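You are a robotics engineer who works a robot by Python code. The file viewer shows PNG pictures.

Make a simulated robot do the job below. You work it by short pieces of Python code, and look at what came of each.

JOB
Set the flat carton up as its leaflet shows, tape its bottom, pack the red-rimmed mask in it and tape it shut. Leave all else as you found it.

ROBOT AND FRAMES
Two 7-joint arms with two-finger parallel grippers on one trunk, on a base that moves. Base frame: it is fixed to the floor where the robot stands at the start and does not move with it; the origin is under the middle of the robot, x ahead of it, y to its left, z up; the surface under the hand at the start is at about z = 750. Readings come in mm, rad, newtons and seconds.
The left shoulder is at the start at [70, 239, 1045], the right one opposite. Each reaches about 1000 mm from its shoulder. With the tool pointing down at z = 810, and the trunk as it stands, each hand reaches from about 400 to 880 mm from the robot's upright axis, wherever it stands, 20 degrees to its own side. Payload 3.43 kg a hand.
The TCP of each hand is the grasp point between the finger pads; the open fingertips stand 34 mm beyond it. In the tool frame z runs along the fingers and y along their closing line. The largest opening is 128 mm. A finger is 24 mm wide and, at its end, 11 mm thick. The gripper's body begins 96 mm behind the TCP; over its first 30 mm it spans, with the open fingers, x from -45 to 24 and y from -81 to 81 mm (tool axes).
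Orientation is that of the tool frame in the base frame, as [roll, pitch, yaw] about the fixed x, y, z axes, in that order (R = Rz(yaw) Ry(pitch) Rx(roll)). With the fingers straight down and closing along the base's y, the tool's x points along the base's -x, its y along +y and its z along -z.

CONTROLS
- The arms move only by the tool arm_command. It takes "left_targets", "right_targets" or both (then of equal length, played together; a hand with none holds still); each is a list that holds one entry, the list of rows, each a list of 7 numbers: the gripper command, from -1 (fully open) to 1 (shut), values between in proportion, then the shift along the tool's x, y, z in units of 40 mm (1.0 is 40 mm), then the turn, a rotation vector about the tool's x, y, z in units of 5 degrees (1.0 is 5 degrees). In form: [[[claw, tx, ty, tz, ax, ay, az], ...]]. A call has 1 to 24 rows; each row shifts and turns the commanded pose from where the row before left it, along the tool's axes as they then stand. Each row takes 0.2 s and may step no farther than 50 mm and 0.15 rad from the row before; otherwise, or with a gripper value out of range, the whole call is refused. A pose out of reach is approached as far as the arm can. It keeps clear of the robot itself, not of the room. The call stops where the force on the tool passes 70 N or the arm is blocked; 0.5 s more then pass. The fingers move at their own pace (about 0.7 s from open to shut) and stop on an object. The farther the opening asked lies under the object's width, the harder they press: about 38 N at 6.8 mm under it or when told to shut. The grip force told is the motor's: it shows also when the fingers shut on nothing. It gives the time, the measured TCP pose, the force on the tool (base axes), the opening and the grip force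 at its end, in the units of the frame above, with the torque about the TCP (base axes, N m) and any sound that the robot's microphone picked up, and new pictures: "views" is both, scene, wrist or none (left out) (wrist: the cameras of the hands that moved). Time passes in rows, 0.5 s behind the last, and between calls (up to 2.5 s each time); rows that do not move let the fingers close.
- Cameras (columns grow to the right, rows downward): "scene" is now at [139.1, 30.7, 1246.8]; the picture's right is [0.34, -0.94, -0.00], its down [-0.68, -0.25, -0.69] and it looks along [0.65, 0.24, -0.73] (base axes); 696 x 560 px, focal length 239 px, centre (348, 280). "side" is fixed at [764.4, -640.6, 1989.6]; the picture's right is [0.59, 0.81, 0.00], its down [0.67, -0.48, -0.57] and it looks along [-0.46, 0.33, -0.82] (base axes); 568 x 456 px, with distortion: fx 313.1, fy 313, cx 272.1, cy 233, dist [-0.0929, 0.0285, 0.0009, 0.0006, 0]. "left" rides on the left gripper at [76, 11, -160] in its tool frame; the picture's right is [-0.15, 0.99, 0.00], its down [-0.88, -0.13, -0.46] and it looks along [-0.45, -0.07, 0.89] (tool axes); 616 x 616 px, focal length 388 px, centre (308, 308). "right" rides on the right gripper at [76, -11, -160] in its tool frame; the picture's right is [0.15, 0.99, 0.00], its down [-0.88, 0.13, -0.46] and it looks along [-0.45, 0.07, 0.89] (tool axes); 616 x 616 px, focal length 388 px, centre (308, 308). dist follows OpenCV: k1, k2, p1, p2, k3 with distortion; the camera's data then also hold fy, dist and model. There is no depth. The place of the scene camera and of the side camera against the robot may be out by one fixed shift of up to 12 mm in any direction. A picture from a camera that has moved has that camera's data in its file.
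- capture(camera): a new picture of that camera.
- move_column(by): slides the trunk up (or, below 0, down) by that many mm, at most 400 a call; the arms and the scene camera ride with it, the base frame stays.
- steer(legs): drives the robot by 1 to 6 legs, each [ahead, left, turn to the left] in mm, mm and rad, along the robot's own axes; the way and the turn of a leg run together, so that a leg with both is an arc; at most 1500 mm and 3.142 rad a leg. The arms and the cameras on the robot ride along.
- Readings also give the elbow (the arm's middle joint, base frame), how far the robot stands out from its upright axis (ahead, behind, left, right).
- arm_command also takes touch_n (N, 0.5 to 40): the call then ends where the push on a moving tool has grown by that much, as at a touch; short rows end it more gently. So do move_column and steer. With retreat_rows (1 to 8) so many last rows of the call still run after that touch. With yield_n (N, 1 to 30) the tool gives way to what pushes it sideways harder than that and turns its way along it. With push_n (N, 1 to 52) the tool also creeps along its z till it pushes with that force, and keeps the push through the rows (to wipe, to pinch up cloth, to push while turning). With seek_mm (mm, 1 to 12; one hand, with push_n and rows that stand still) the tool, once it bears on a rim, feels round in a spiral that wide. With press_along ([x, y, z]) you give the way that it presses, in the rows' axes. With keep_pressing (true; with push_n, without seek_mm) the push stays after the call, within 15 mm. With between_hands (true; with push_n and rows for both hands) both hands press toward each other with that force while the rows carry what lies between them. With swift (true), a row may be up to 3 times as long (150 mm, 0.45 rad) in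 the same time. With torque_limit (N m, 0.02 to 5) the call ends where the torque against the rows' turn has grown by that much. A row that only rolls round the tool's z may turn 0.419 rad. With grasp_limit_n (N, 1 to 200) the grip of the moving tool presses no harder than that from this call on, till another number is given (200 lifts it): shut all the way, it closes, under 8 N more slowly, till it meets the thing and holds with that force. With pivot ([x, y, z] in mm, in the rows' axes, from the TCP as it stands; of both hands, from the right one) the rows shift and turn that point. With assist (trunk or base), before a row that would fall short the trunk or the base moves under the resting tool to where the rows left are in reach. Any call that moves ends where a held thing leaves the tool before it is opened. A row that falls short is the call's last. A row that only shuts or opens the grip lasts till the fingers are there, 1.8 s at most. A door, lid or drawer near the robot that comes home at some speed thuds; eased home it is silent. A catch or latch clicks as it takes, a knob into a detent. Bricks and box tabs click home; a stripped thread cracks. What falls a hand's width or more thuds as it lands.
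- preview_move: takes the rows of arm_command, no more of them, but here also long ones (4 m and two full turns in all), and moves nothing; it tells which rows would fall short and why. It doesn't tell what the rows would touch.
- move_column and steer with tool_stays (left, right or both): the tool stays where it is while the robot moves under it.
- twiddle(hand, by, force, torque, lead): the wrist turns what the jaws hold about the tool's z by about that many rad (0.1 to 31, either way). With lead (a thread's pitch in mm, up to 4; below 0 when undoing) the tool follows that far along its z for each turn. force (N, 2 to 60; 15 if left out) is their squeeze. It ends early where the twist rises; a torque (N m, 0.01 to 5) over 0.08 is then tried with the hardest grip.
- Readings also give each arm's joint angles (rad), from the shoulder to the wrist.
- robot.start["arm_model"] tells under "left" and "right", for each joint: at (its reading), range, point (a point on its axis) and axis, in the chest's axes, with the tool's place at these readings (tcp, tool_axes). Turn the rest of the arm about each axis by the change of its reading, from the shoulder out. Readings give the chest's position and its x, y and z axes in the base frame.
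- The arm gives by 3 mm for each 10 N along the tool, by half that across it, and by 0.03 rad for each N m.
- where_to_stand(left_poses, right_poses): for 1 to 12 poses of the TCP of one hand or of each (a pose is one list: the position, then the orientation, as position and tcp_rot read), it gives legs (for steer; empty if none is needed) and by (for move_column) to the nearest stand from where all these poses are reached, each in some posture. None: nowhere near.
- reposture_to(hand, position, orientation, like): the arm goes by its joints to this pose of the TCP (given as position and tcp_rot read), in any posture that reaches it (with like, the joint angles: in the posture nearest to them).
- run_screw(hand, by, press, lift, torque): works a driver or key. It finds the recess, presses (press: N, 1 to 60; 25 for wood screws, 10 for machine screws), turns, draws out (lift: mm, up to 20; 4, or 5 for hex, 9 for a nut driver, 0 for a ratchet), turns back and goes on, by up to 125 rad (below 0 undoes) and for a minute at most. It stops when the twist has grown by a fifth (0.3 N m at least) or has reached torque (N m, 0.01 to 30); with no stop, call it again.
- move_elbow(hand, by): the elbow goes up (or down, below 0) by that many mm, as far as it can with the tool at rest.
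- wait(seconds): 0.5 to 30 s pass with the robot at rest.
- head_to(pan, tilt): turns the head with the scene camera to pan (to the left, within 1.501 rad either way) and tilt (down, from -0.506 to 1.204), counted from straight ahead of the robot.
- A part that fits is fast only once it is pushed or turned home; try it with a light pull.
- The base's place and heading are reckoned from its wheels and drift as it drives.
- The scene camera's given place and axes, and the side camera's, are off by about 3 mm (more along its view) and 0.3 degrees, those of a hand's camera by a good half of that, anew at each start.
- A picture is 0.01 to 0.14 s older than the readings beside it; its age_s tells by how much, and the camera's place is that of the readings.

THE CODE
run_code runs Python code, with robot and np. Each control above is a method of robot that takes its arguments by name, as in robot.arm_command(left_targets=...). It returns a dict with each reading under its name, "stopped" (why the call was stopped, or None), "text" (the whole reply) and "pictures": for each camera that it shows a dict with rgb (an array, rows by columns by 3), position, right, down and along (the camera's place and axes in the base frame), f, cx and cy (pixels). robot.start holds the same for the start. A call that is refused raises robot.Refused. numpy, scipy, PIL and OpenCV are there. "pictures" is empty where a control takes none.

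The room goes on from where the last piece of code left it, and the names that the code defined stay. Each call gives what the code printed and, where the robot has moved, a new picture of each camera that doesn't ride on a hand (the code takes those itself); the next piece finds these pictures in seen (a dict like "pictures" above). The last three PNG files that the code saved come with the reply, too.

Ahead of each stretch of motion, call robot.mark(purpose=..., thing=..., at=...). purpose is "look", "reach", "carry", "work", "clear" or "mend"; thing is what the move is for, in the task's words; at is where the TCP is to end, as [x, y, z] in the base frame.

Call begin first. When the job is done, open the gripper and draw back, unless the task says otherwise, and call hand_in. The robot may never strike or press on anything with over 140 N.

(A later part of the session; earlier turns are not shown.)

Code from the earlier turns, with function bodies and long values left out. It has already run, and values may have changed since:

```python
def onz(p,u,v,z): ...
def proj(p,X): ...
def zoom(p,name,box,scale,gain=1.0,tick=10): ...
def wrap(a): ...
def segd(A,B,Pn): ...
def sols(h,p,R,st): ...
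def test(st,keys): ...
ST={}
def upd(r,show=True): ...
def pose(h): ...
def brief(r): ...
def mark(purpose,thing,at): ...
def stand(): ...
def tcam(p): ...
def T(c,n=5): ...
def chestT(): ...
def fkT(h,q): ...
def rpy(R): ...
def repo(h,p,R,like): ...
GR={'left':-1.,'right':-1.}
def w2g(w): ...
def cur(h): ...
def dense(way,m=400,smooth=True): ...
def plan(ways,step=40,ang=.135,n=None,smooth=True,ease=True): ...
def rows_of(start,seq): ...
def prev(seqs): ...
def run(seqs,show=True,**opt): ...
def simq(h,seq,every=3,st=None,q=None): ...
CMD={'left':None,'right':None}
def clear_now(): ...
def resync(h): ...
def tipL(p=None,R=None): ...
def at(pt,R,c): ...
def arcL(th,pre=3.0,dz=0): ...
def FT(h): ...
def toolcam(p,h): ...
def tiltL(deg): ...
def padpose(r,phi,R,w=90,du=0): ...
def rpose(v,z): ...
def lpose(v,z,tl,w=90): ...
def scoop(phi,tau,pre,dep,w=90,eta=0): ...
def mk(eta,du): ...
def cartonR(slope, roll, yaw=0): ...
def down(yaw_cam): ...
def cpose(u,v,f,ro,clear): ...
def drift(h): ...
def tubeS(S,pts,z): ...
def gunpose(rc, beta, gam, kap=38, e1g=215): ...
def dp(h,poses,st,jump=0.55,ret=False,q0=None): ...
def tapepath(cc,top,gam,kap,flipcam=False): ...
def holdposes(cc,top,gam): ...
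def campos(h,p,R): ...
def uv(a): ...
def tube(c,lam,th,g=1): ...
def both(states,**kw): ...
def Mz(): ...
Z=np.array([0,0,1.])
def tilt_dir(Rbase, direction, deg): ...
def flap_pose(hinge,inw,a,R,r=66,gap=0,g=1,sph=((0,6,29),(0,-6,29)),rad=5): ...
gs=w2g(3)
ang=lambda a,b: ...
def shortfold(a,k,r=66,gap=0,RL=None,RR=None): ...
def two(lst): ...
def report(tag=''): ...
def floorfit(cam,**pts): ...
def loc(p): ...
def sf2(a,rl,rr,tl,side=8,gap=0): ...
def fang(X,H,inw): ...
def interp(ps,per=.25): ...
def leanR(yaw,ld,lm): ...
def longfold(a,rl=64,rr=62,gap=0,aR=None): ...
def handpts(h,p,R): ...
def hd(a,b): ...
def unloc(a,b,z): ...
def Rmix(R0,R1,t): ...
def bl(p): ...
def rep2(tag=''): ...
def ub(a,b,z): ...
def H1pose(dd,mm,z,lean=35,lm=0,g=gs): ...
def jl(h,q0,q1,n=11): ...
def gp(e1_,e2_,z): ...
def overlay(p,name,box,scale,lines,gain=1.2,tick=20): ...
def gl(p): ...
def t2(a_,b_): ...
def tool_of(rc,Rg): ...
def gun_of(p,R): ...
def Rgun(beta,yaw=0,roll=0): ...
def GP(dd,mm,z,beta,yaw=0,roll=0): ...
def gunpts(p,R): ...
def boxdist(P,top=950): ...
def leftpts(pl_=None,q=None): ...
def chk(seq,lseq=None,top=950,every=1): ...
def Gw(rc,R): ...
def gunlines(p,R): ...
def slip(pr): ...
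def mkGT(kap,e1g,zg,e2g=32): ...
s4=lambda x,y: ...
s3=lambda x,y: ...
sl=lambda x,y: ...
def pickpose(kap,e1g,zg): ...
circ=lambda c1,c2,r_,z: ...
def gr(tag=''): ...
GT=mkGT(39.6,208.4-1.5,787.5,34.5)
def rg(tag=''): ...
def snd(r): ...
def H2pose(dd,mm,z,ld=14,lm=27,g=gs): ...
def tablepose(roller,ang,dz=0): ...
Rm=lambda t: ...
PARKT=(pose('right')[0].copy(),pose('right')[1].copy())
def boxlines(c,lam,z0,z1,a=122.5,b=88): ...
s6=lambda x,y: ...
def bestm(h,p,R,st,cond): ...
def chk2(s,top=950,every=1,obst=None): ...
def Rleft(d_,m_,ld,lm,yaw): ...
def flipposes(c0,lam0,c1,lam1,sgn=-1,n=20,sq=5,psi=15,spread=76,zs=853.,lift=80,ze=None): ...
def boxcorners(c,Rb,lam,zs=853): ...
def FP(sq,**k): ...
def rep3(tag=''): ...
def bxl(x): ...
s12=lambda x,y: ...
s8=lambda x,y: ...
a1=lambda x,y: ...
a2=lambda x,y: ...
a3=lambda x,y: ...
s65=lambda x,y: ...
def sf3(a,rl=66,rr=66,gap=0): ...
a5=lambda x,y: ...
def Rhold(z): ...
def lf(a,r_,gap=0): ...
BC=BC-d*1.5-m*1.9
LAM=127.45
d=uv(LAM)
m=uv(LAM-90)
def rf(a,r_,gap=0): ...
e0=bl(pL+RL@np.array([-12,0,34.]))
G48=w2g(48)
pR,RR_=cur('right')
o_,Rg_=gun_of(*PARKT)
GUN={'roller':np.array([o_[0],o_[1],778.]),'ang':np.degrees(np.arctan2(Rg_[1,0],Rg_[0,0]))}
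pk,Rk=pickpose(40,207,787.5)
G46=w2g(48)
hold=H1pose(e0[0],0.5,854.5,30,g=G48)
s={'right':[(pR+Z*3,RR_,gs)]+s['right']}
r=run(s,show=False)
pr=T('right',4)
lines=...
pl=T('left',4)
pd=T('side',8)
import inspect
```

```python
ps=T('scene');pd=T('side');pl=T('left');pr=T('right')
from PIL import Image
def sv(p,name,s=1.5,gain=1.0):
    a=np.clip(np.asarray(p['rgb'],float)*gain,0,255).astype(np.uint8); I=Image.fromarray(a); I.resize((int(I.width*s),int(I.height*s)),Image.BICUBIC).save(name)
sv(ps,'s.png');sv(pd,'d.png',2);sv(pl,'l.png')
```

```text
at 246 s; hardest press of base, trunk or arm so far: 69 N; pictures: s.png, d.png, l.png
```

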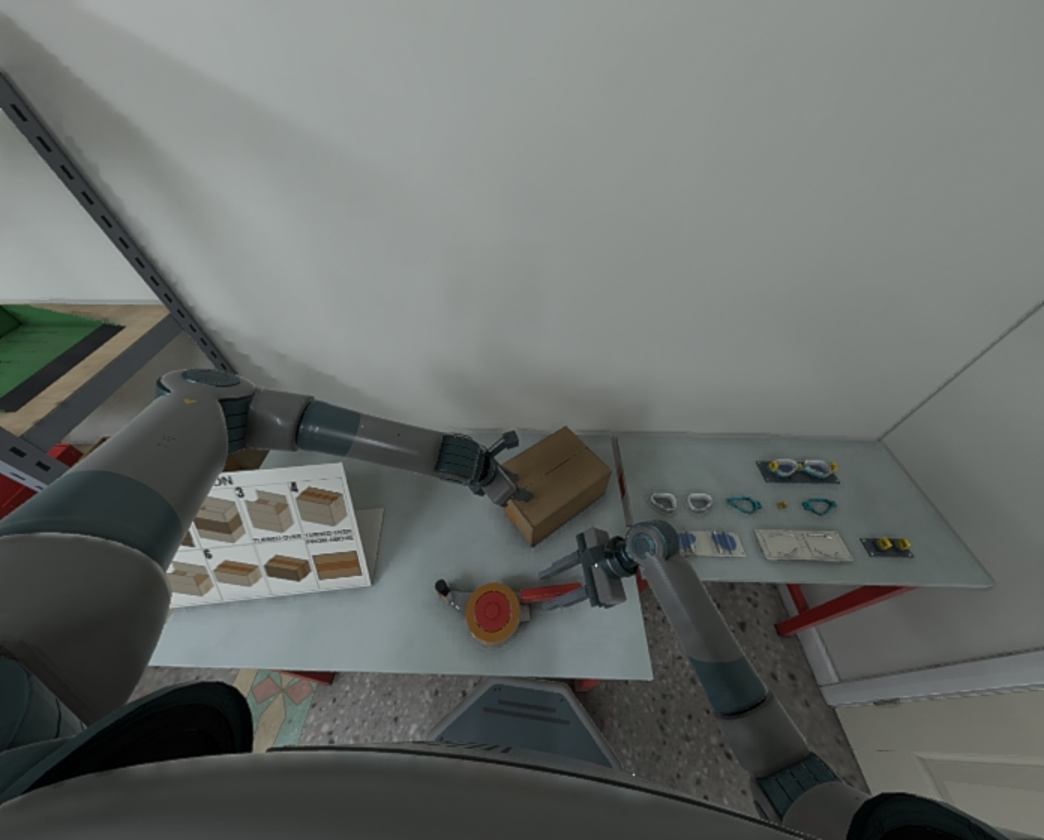

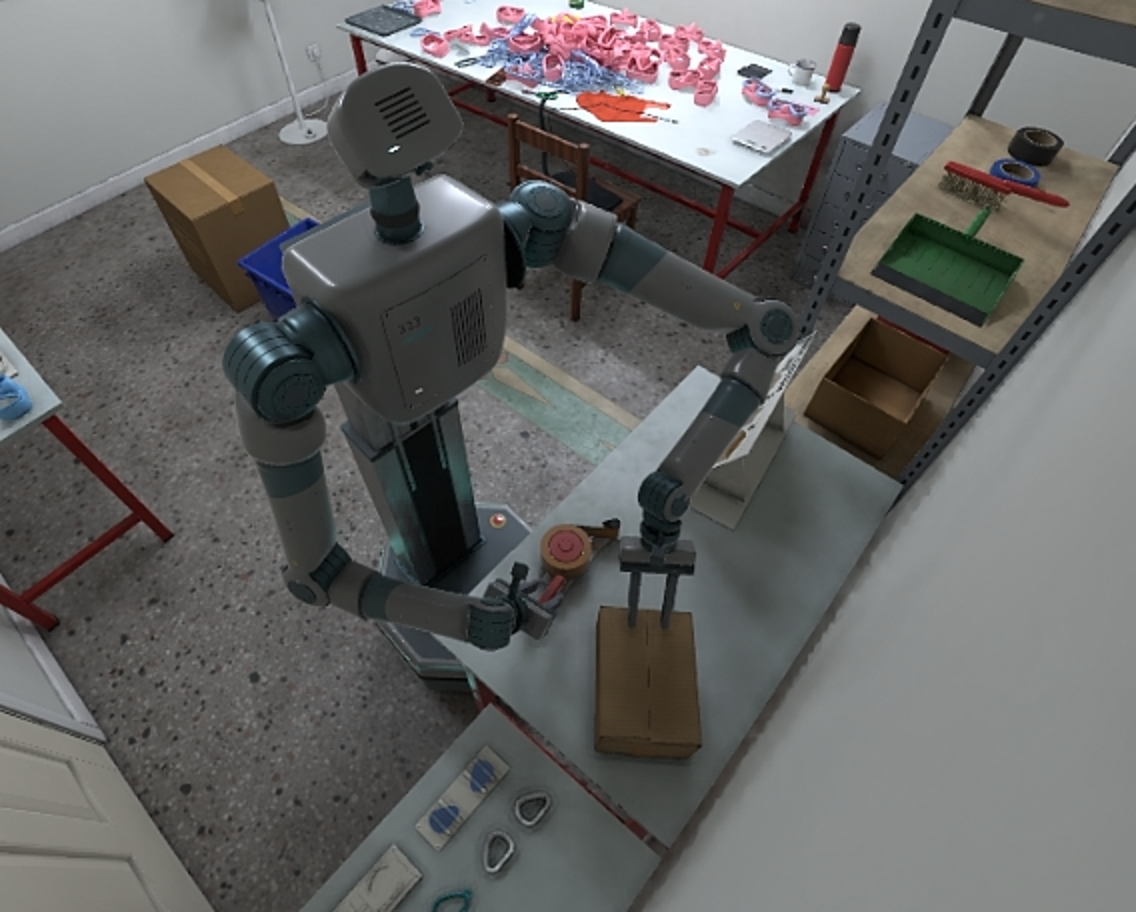

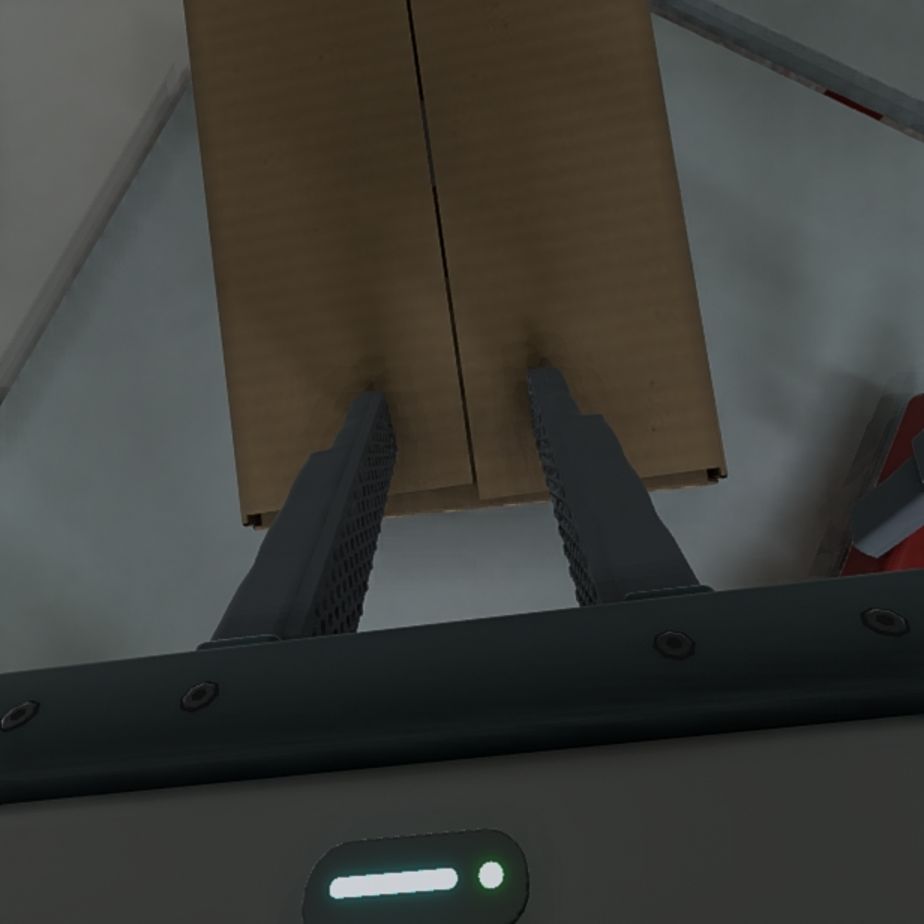

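```python
zoom(ps,'lf.png',(100,295,270,415),6,1.2,20)
top=863.5
def boxlines(top=863.5,hl=122,hw=87):
    c=[ub(-hl,-hw,top),ub(hl,-hw,top),ub(hl,hw,top),ub(-hl,hw,top),ub(-hl,-hw,top)]
    return [c,[ub(-hl,0,top),ub(hl,0,top)]]
overlay(pd,'d.png',(280,285,370,390),9,boxlines(),1.3,10)
for (u,v) in [(242,516),(726,471),(478,497),(472,484),(410,0),(186,0),(651,0),(252,528),(718,484)]:
    print((u,v),bl(onz(pl,u/1.5,v/1.5,863.5)))
rep2()
```

```text
(242, 516) [117.6  88.4 863.5]
(726, 471) [123.  -88.5 863.5]
(478, 497) [121.3  -0.4 863.5]
(472, 484) [116.4   1.2 863.5]
(410, 0) [-71.4   1.9 863.5]
(186, 0) [-88.6  90.5 863.5]
(651, 0) [-54.1 -87.3 863.5]
(252, 528) [122.5  85.  863.5]
(718, 484) [127.2 -85.1 863.5]
 left tip [ 88.2  -0.4 868.3] F(d,m,z) [ 2.7  1.5 19.7] || right tip [ 171.3 -193.4  800.2] F(d,m,z) [-0.  -0.6 -0.5]
at 246 s; hardest press of base, trunk or arm so far: 69 N; pictures: lf.png, d.png
```

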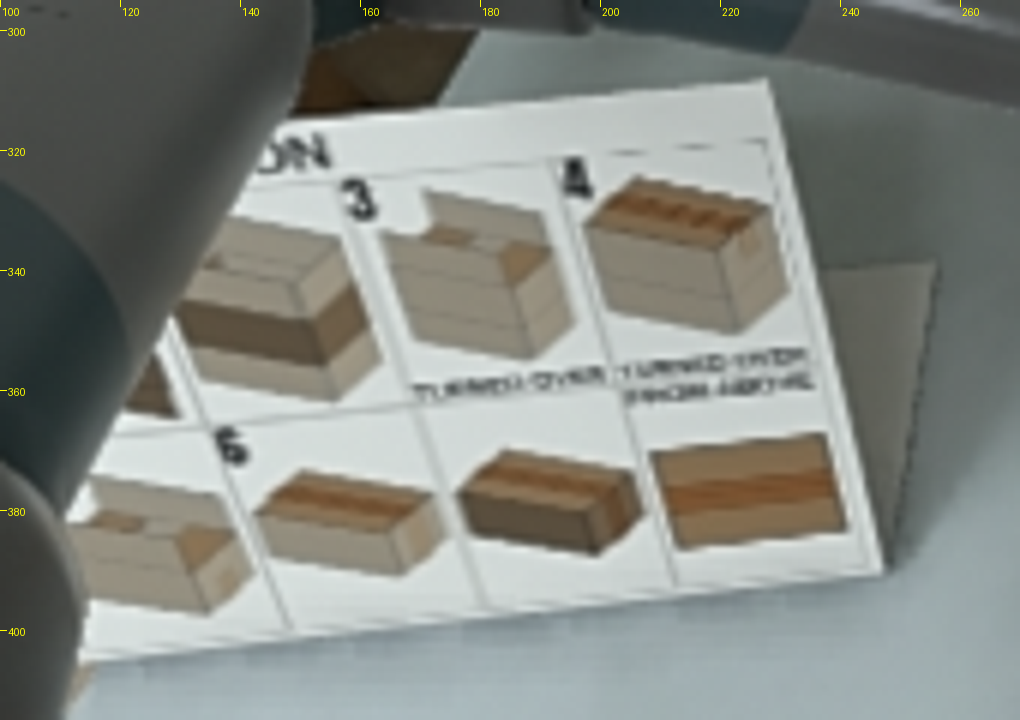

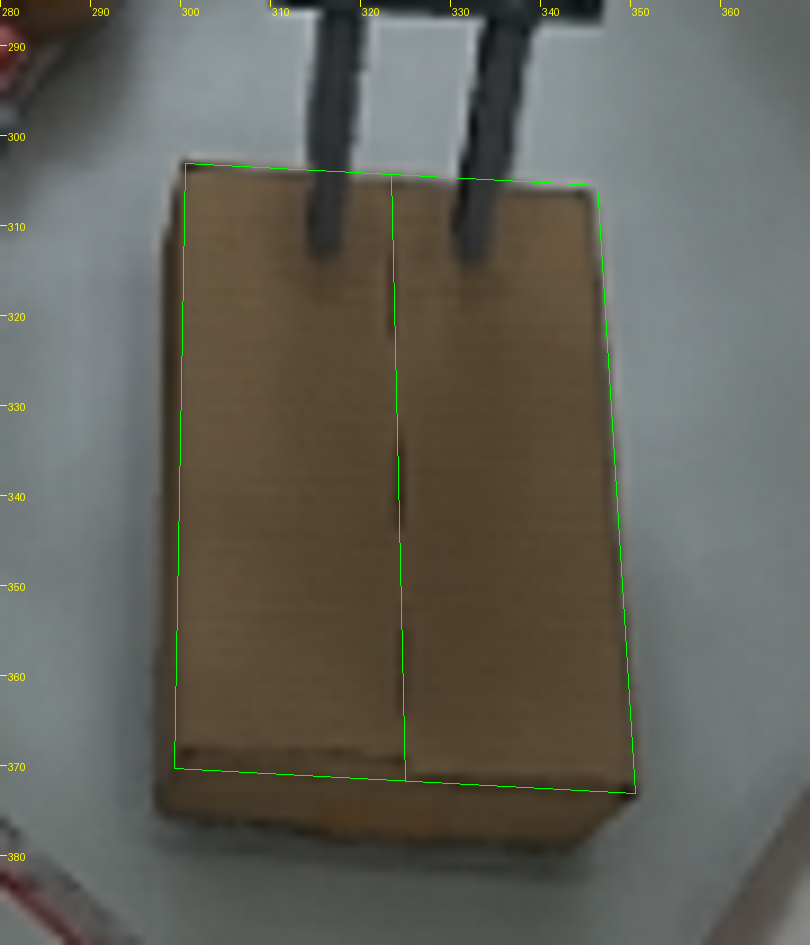

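```python
pk,Rk=pickpose(40,208,787.5)
mark('reach','tape gun',pk)
s=plan({'right':[(pk,Rk,GR['right'])]},step=22,n=4)
r=run(s,show=False); snd(r); gr('down')
pr=T('right'); slip(pr)
```

```text
down [207.6  34.  788.8] F(e1,e2,z) [ 0.   0.2 -0.3] T [-0.01, -0.01, 0.03] w 48.0 0.0 tilt 40.2
at 247 s; hardest press of base, trunk or arm so far: 69 N; pictures: scene, side, slip.png
```

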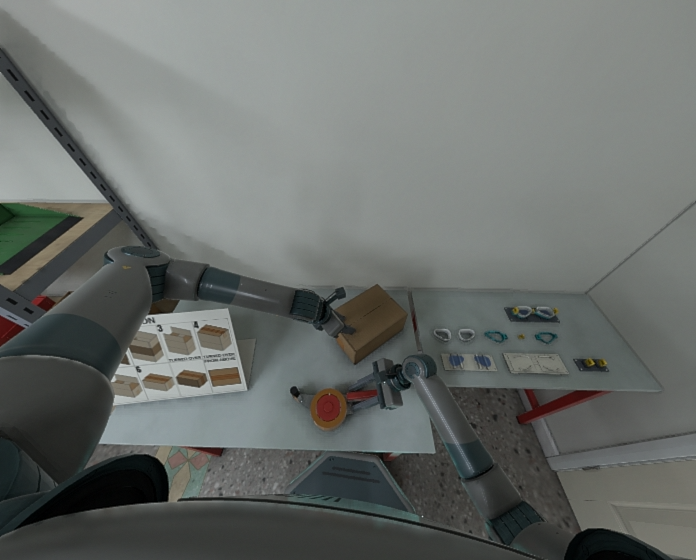

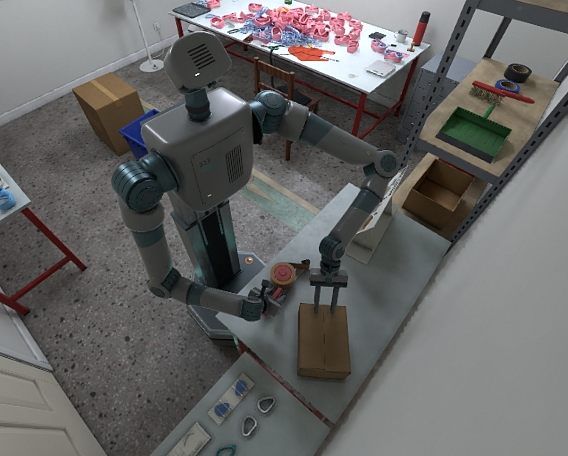

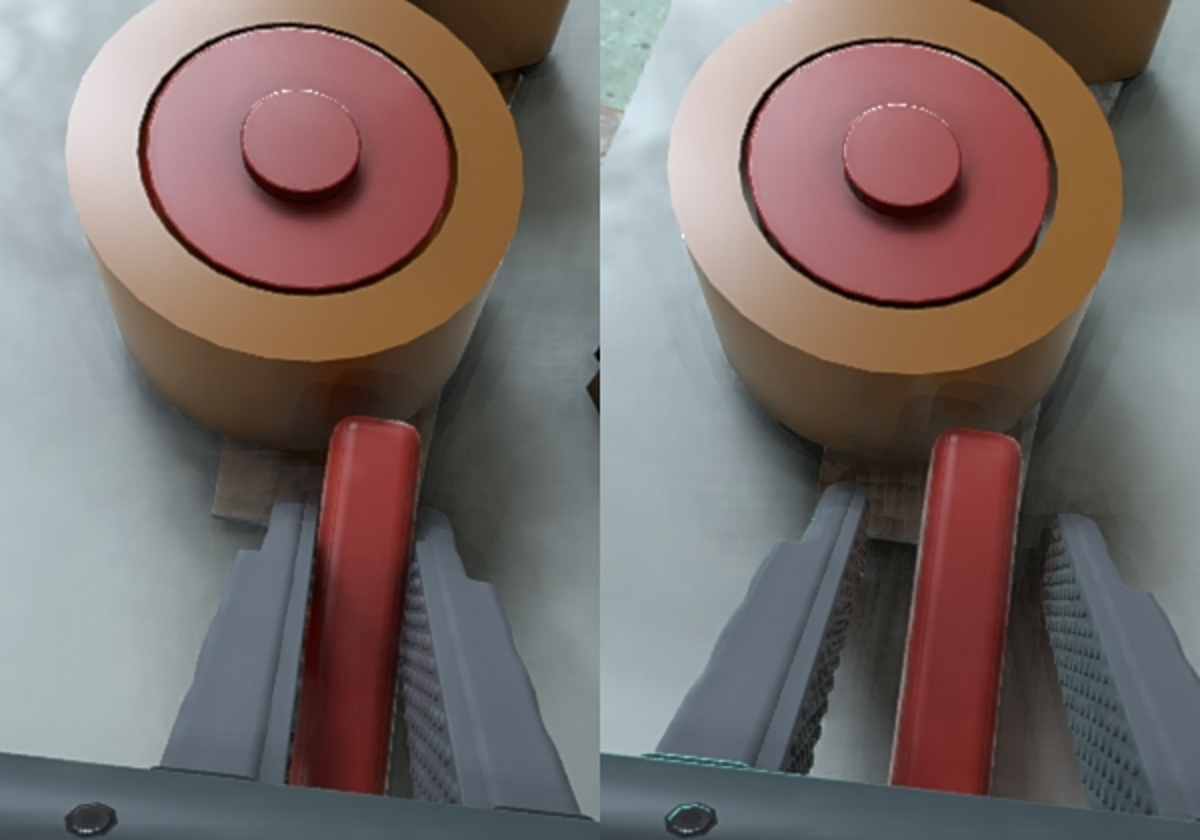

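```python
r=run({'right':[(pk,Rk,1.0)]*3},show=False,grasp_limit_n=200); snd(r); gr('shut')
pr=T('right'); slip(pr)
```

```text
shut [207.1  33.8 789. ] F(e1,e2,z) [ 1.8  0.  -0.2] T [0.02, -0.02, 0.04] w 21.7 38.0 tilt 40.0
at 248 s; hardest press of base, trunk or arm so far: 69 N; pictures: scene, side, slip.png
```

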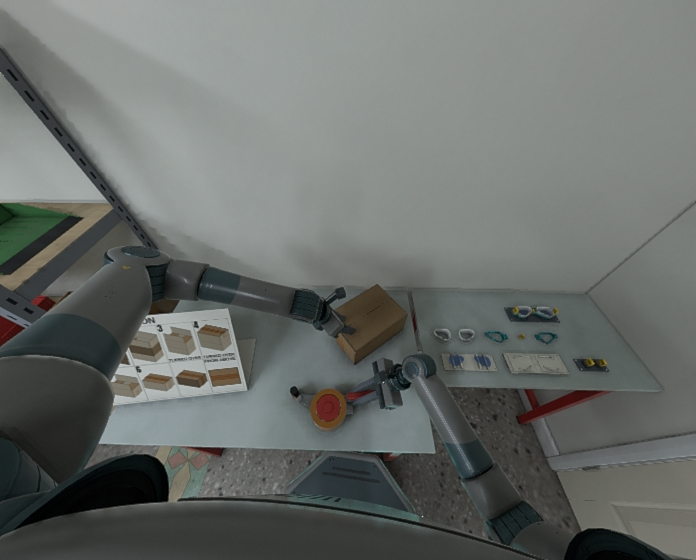

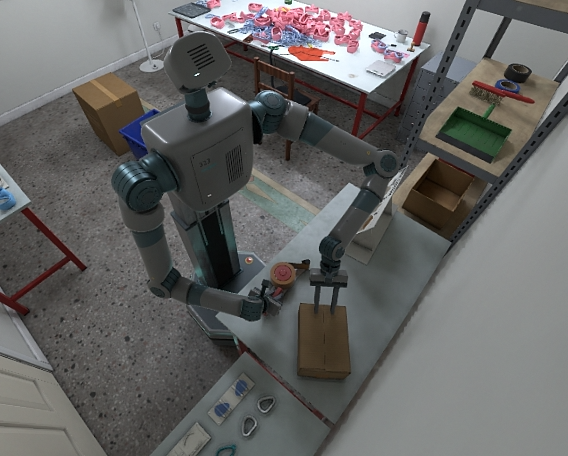

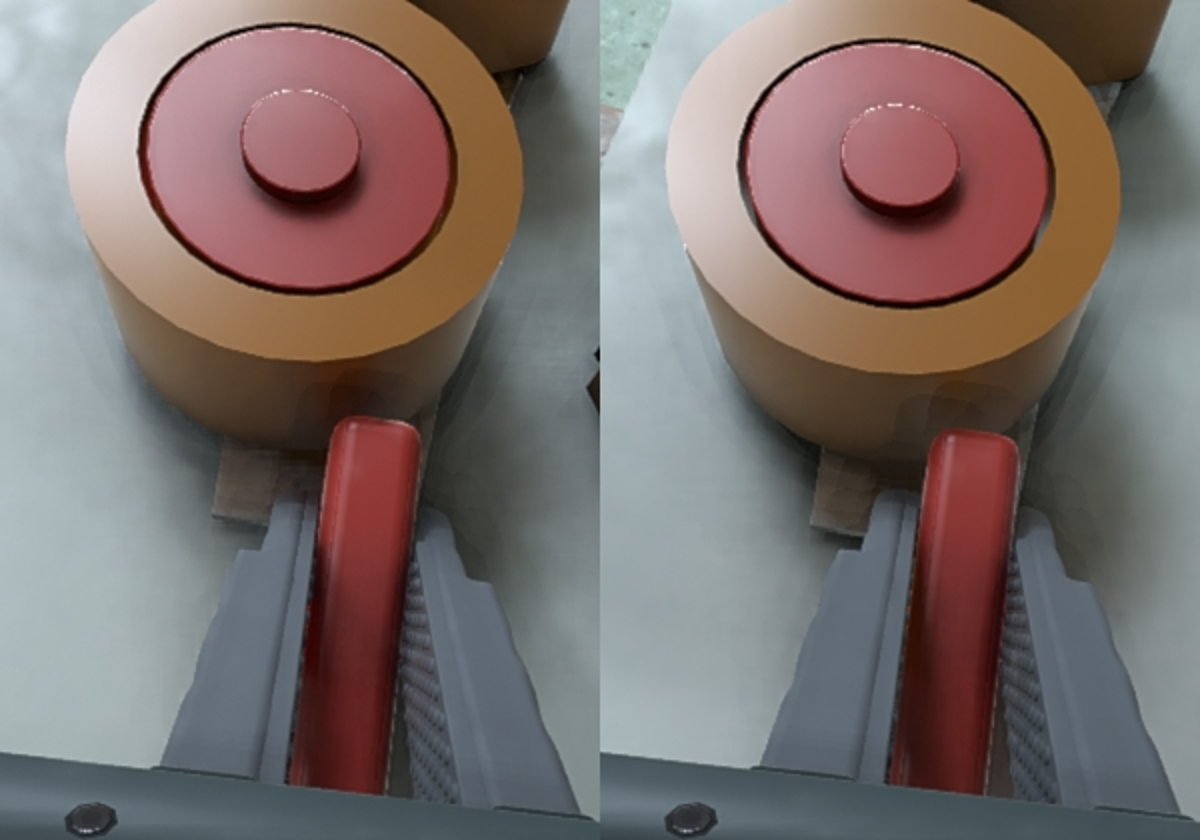

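```python
GT_old=dict(GT)
def hubpx(G,pr_):
    p,R=pose('right'); o=p+R@G['p']; Rg=R@G['R']
    return [proj(pr_,o+Rg@np.array(x,float)) for x in [(106,58,-36),(166,32,-17),(160,58,-25)]]
a=np.array(hubpx(GT_old,pr)); print(a)
for e1g in (204,205,206,207):
    G=mkGT(40.0,e1g,789.0,34.0); print(e1g,np.round(np.array(hubpx(G,pr))-a,1).tolist())
```

```text
[[285.2  58.6]
 [323.9 211.1]
 [269.2 181.7]]
204 [[-2.1, 9.0], [-2.2, 7.2], [-2.0, 7.7]]
205 [[-1.8, 7.1], [-2.0, 5.3], [-1.7, 5.7]]
206 [[-1.5, 5.3], [-1.8, 3.3], [-1.4, 3.6]]
207 [[-1.2, 3.4], [-1.6, 1.3], [-1.1, 1.6]]
at 248 s; hardest press of base, trunk or arm so far: 69 N; pictures: none, as the robot has not moved
```

```python
GT=mkGT(40.0,205.0,789.0,34.2)
TOP=863.5
p0,R0=cur('right')
lift=[(p0+Z*h,R0,1.0) for h in (3,6,11,19,29,39,45)]
YW=-2
pe,Re,_=GP(-152,1.5,TOP-50,81,YW)
def carry(start):
    return [Gw((196,190,838),Rmix(R0,Re,.17)),Gw((285,30,845),Rmix(R0,Re,.5)),Gw((420,-24,830),Rmix(R0,Re,.85)),GP(-172,-40,TOP-46,81,YW),GP(-152,1.5,TOP-50,81,YW)]
sv_=CMD['right']; CMD['right']=lift[-1][:2]
s=plan({'right':carry(None)},step=36,ang=.11)
CMD['right']=sv_
chk(s['right'],top=866)
full={'right':lift+s['right']}
prev(full); simq('right',s['right'],every=4)
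```

```text
0 roller [140. 406. 822.] box gun 76 hand 82 | left 103 arm 172 | umax 237 zmin 794
1 roller [146. 373. 823.] box gun 70 hand 91 | left 118 arm 192 | umax 250 zmin 795
2 roller [153. 340. 825.] box gun 65 hand 99 | left 119 arm 213 | umax 263 zmin 796
3 roller [160. 308. 827.] box gun 61 hand 108 | left 113 arm 219 | umax 277 zmin 797
4 roller [167. 276. 829.] box gun 59 hand 116 | left 109 arm 223 | umax 291 zmin 800
5 roller [176. 244. 832.] box gun 53 hand 122 | left 111 arm 229 | umax 306 zmin 802
6 roller [186. 213. 835.] box gun 45 hand 126 | left 120 arm 238 | umax 322 zmin 805
7 roller [197. 185. 838.] box gun 51 hand 125 | left 131 arm 249 | umax 339 zmin 808
8 roller [205. 161. 838.] box gun 58 hand 123 | left 139 arm 262 | umax 352 zmin 809
9 roller [214. 137. 839.] box gun 64 hand 119 | left 148 arm 275 | umax 366 zmin 813
10 roller [225. 113. 841.] box gun 69 hand 119 | left 158 arm 290 | umax 378 zmin 815
11 roller [237.  91. 843.] box gun 72 hand 124 | left 169 arm 305 | umax 390 zmin 817
12 roller [250.  70. 845.] box gun 73 hand 130 | left 181 arm 319 | umax 406 zmin 819
13 roller [264.  51. 846.] box gun 72 hand 137 | left 193 arm 334 | umax 424 zmin 821
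14 roller [278.  36. 846.] box gun 69 hand 143 | left 203 arm 347 | umax 439 zmin 821
15 roller [292.  24. 844.] box gun 64 hand 147 | left 212 arm 360 | umax 451 zmin 820
16 roller [307.  14. 841.] box gun 58 hand 151 | left 220 arm 372 | umax 461 zmin 818
17 roller [324.   5. 840.] box gun 50 hand 156 | left 228 arm 371 | umax 472 zmin 818
18 roller [342.  -3. 839.] box gun 40 hand 161 | left 237 arm 368 | umax 481 zmin 818
19 roller [361. -10. 838.] box gun 33 hand 165 | left 245 arm 365 | umax 490 zmin 818
20 roller [380. -15. 837.] box gun 36 hand 170 | left 254 arm 362 | umax 497 zmin 818
21 roller [397. -19. 835.] box gun 44 hand 172 | left 262 arm 358 | umax 500 zmin 818
22 roller [412. -23. 832.] box gun 50 hand 172 | left 268 arm 353 | umax 500 zmin 816
23 roller [424. -24. 829.] box gun 55 hand 169 | left 262 arm 347 | umax 506 zmin 813
24 roller [435. -15. 825.] box gun 54 hand 160 | left 242 arm 326 | umax 516 zmin 810
25 roller [447.   2. 821.] box gun 45 hand 148 | left 215 arm 299 | umax 525 zmin 808
26 roller [460.  23. 818.] box gun 38 hand 137 | left 185 arm 270 | umax 535 zmin 806
27 roller [474.  54. 815.] box gun 22 hand 129 | left 159 arm 246 | umax 548 zmin 803
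28 roller [483.  68. 814.] box gun 16 hand 127 | left 150 arm 237 | umax 557 zmin 802
rows 36 | every row is in reach
   0 [138. 198. 835.] [0.04, 0.25, -0.48, 1.89, 0.89, -1.56, 1.93] m0.45 E [-147.  -88.  970.] W [ 159.   50. 1017.] cl518 
   4 [191.  71. 858.] [0.18, 0.49, -0.46, 1.85, 1.09, -1.55, 1.72] m0.46 E [-105. -191. 1013.] W [ 205.  -61. 1053.] cl627 
   8 [262. -30. 898.] [0.3, 0.53, -0.32, 1.76, 1.06, -1.68, 1.34] m0.33 E [ -64. -215. 1039.] W [ 258. -138. 1108.] cl214 
   12 [334. -89. 952.] [0.44, 0.57, -0.31, 1.71, 0.99, -1.68, 0.94] m0.33 E [ -20. -234. 1070.] W [ 297. -170. 1170.] cl245 
   16 [ 393. -100.  993.] [0.53, 0.57, -0.34, 1.7, 0.9, -1.58, 0.59] m0.42 E [   6. -237. 1088.] W [ 315. -166. 1206.] cl263 
   20 [ 443.  -82. 1023.] [0.58, 0.55, -0.38, 1.7, 0.83, -1.42, 0.26] m0.59 E [  23. -230. 1094.] W [ 326. -146. 1218.] cl269 
   24 [ 456.  -40. 1030.] [0.52, 0.53, -0.41, 1.76, 0.77, -1.22, -0.07] m0.75 E [   9. -220. 1077.] W [ 307. -115. 1197.] cl252 
   28 [ 475.   61. 1021.] [0.56, 0.43, -0.59, 1.75, 0.62, -1.08, -0.12] m0.76 E [  33. -180. 1066.] W [ 314.  -25. 1171.] cl241
at 248 s; hardest press of base, trunk or arm so far: 69 N; pictures: scene, side
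```

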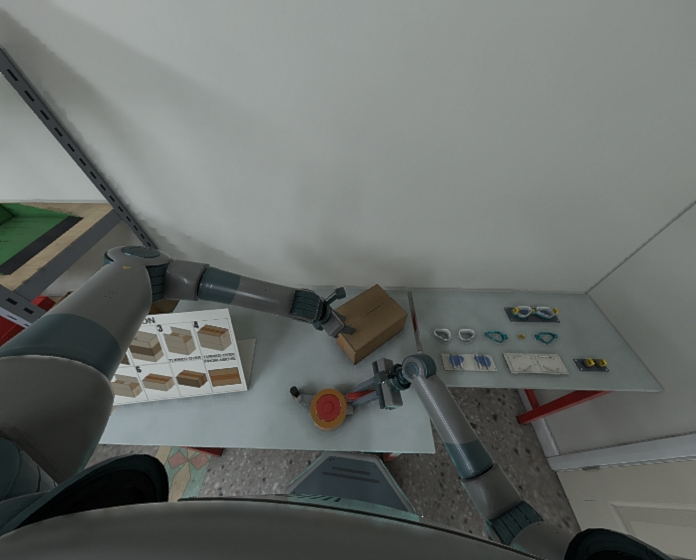

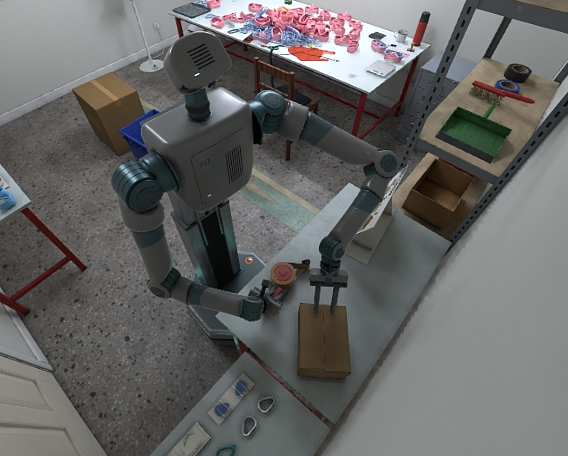

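```python
PR4=pr
mark('carry','tape gun',pe)
r=run({'right':lift},show=False); snd(r); gr('lifted')
pr=T('right')
def slip(pr):
    im=np.concatenate([np.asarray(PR4['rgb'],float)[:420,130:430],np.asarray(pr['rgb'],float)[:420,130:430]],1); Image.fromarray(np.clip(im,0,255).astype(np.uint8)).resize((1200,840)).save('slip.png')
slip(pr)
```

```text
lifted [205.7  33.2 833.3] F(e1,e2,z) [-0.1 -0.  -4. ] T [0.08, 0.36, -0.03] w 21.7 38.0 tilt 40.0
at 250 s; hardest press of base, trunk or arm so far: 69 N; pictures: scene, side, slip.png
```

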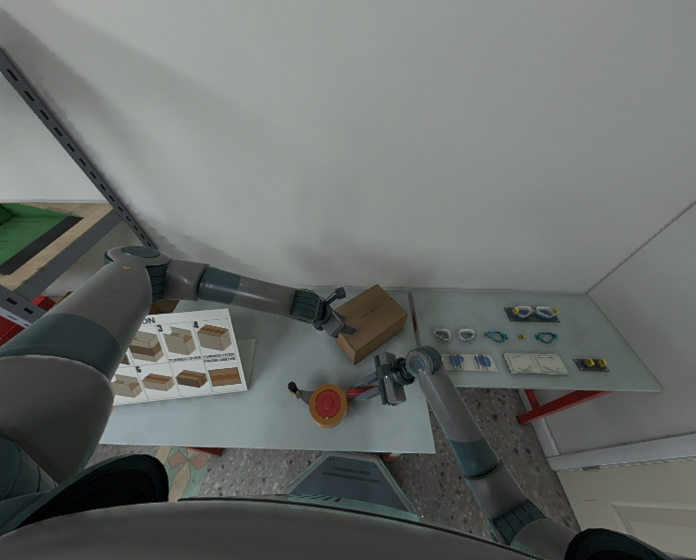

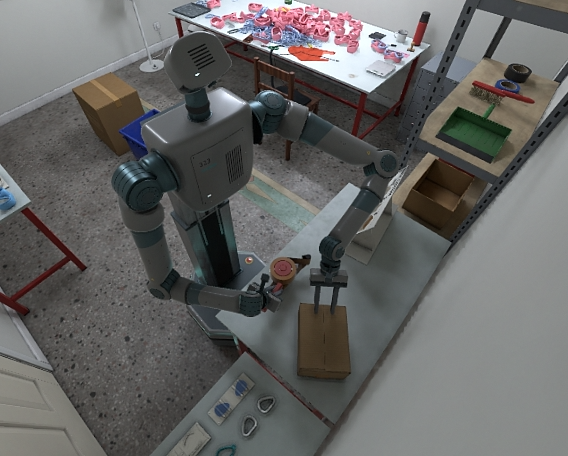

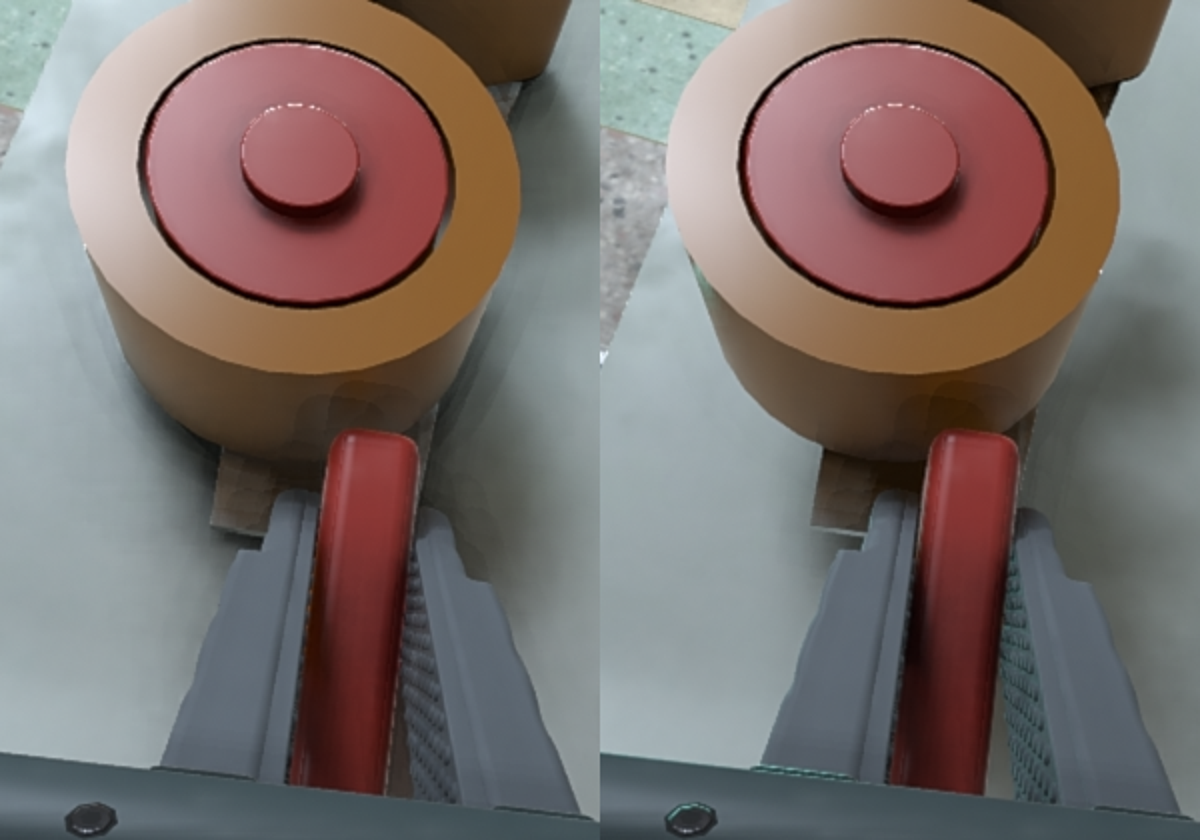

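```python
r=run(s,show=False); snd(r); rg('at wall')
pr=T('right'); slip(pr); pd=T('side'); pl=T('left')
p,R=pose('right')
overlay(pd,'d.png',(270,280,390,420),7,boxlines()+gunlines(p,R),1.4,10)
sv(pr,'r.png',1.5,1.2)
```

```text
at wall roller [-149.3    1.6  815.2] beta 81.4 F(d,m,z) [-0.3 -0.7  0.5] T(d,m,z) [-0.03, 0.03, 0.0] w 21.7 | left F [ 4.7  3.  21.1] [105.3  -0.6 897.6] t 257.1
at 257 s; hardest press of base, trunk or arm so far: 69 N; pictures: scene, side, slip.png, d.png, r.png
```

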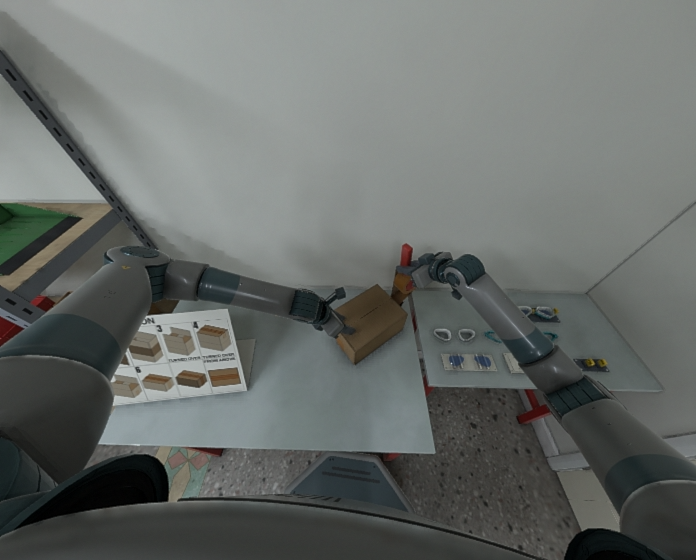

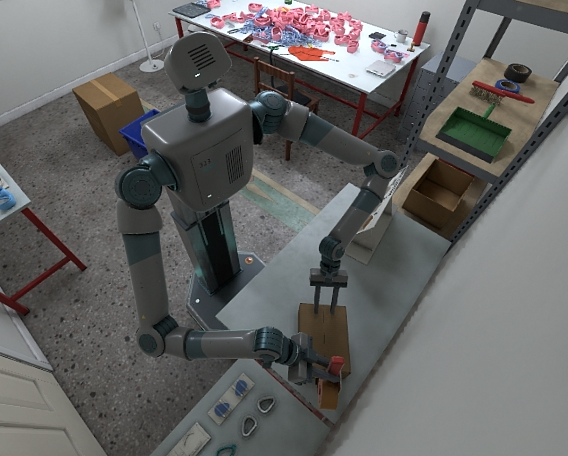

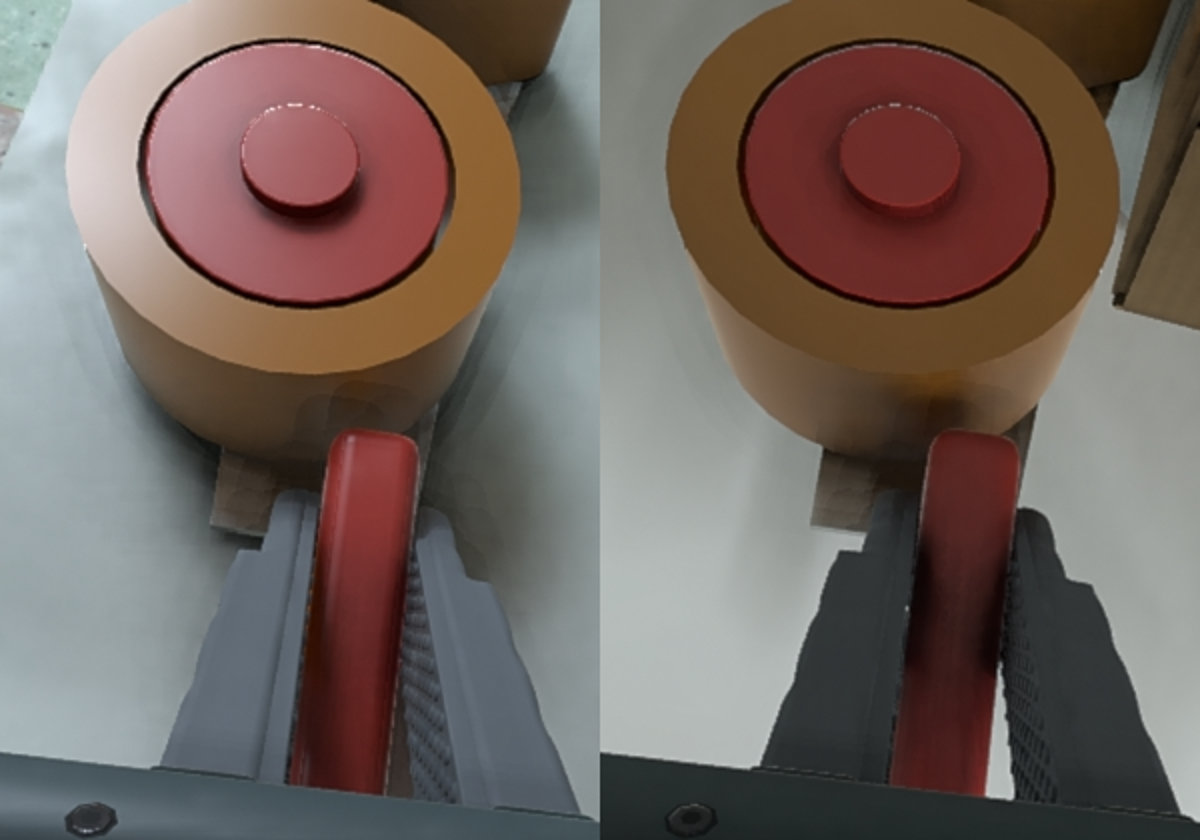

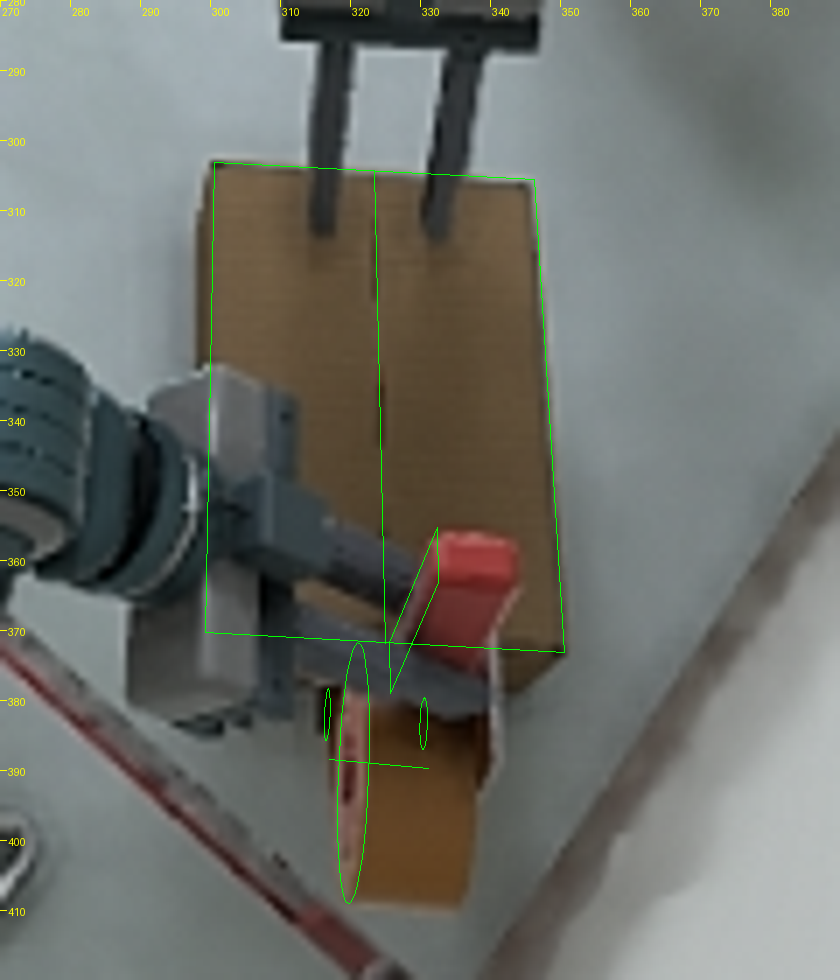

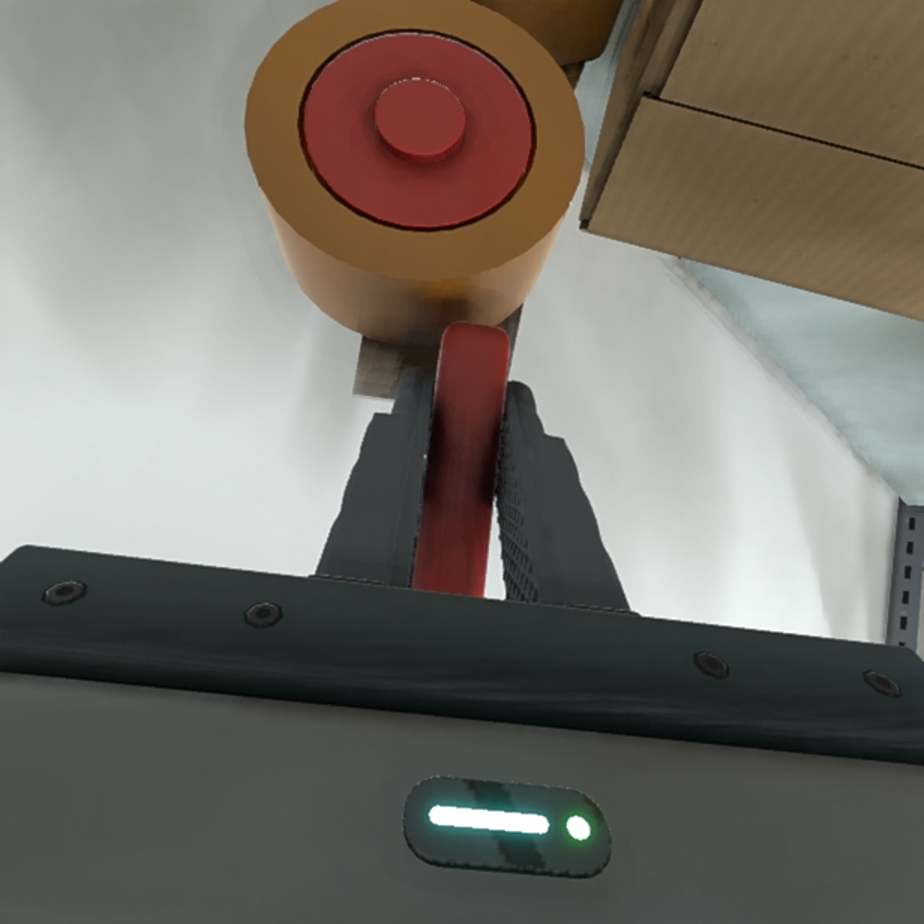

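```python
overlay(pr,'r.png',(340,0,616,230),4,boxlines()+[[ub(-122,-87,TOP),ub(-122,-87,751),ub(-122,87,751),ub(-122,87,TOP)]],1.3,20)
for z in (863.5,867):
  print([bl(onz(pr,u/1.5,v/1.5,z)).tolist() for (u,v) in [(643,95),(661,97),(590,229),(920,166),(920,321),(700,2)]])
```

```text
[[-119.1, 4.5, 863.5], [-112.3, 3.3, 863.5], [-116.7, 88.7, 863.5], [-8.8, 2.6, 863.5], [65.7, 89.9, 863.5], [-113.9, -33.4, 863.5]]
[[-119.6, 1.3, 867.0], [-112.9, 0.2, 867.0], [-117.2, 84.1, 867.0], [-11.2, -0.6, 867.0], [62.0, 85.3, 867.0], [-114.5, -35.9, 867.0]]
at 257 s; hardest press of base, trunk or arm so far: 69 N; pictures: r.png
```

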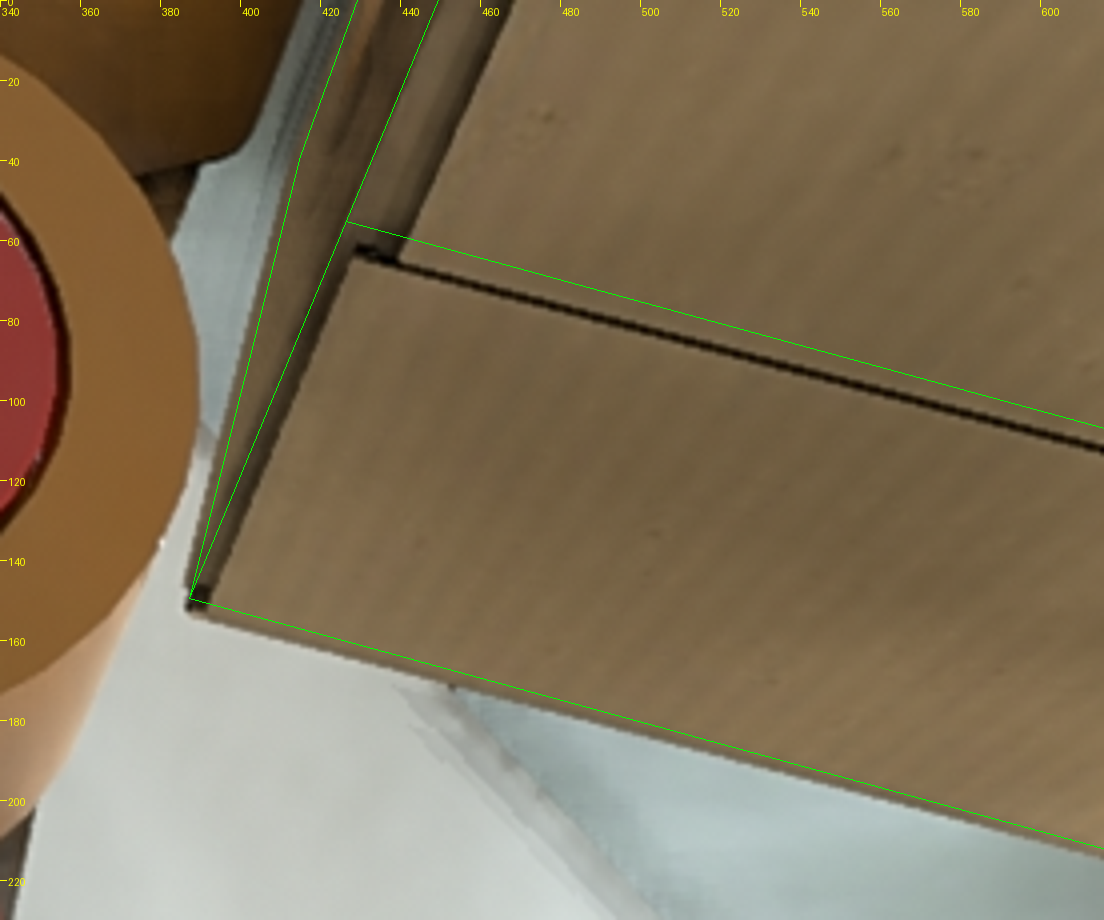

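```python
TOP=864.0; MM=2.3
zs=TOP-50
mark('work','tape on the top of the carton',GP(-5,MM,TOP+8.5,73)[0])
seq=[GP(dd,MM,zs,b,YW) for dd,b in [(-145,83),(-139,85),(-134,86),(-130,87),(-127,87.5),(-125,87.5)]]
r=run({'right':seq},show=False); snd(r); rg('pressed')
```

```text
>> None heard: rip
pressed roller [-135.6    3.8  815.5] beta 85.8 F(d,m,z) [-4.7 -0.9  0.6] T(d,m,z) [-0.04, -0.96, 0.01] w 21.7 | left F [ 4.7  2.4 20.4] [105.3  -0.6 897.6] t 258.6
at 259 s; hardest press of base, trunk or arm so far: 69 N; pictures: scene, side
```

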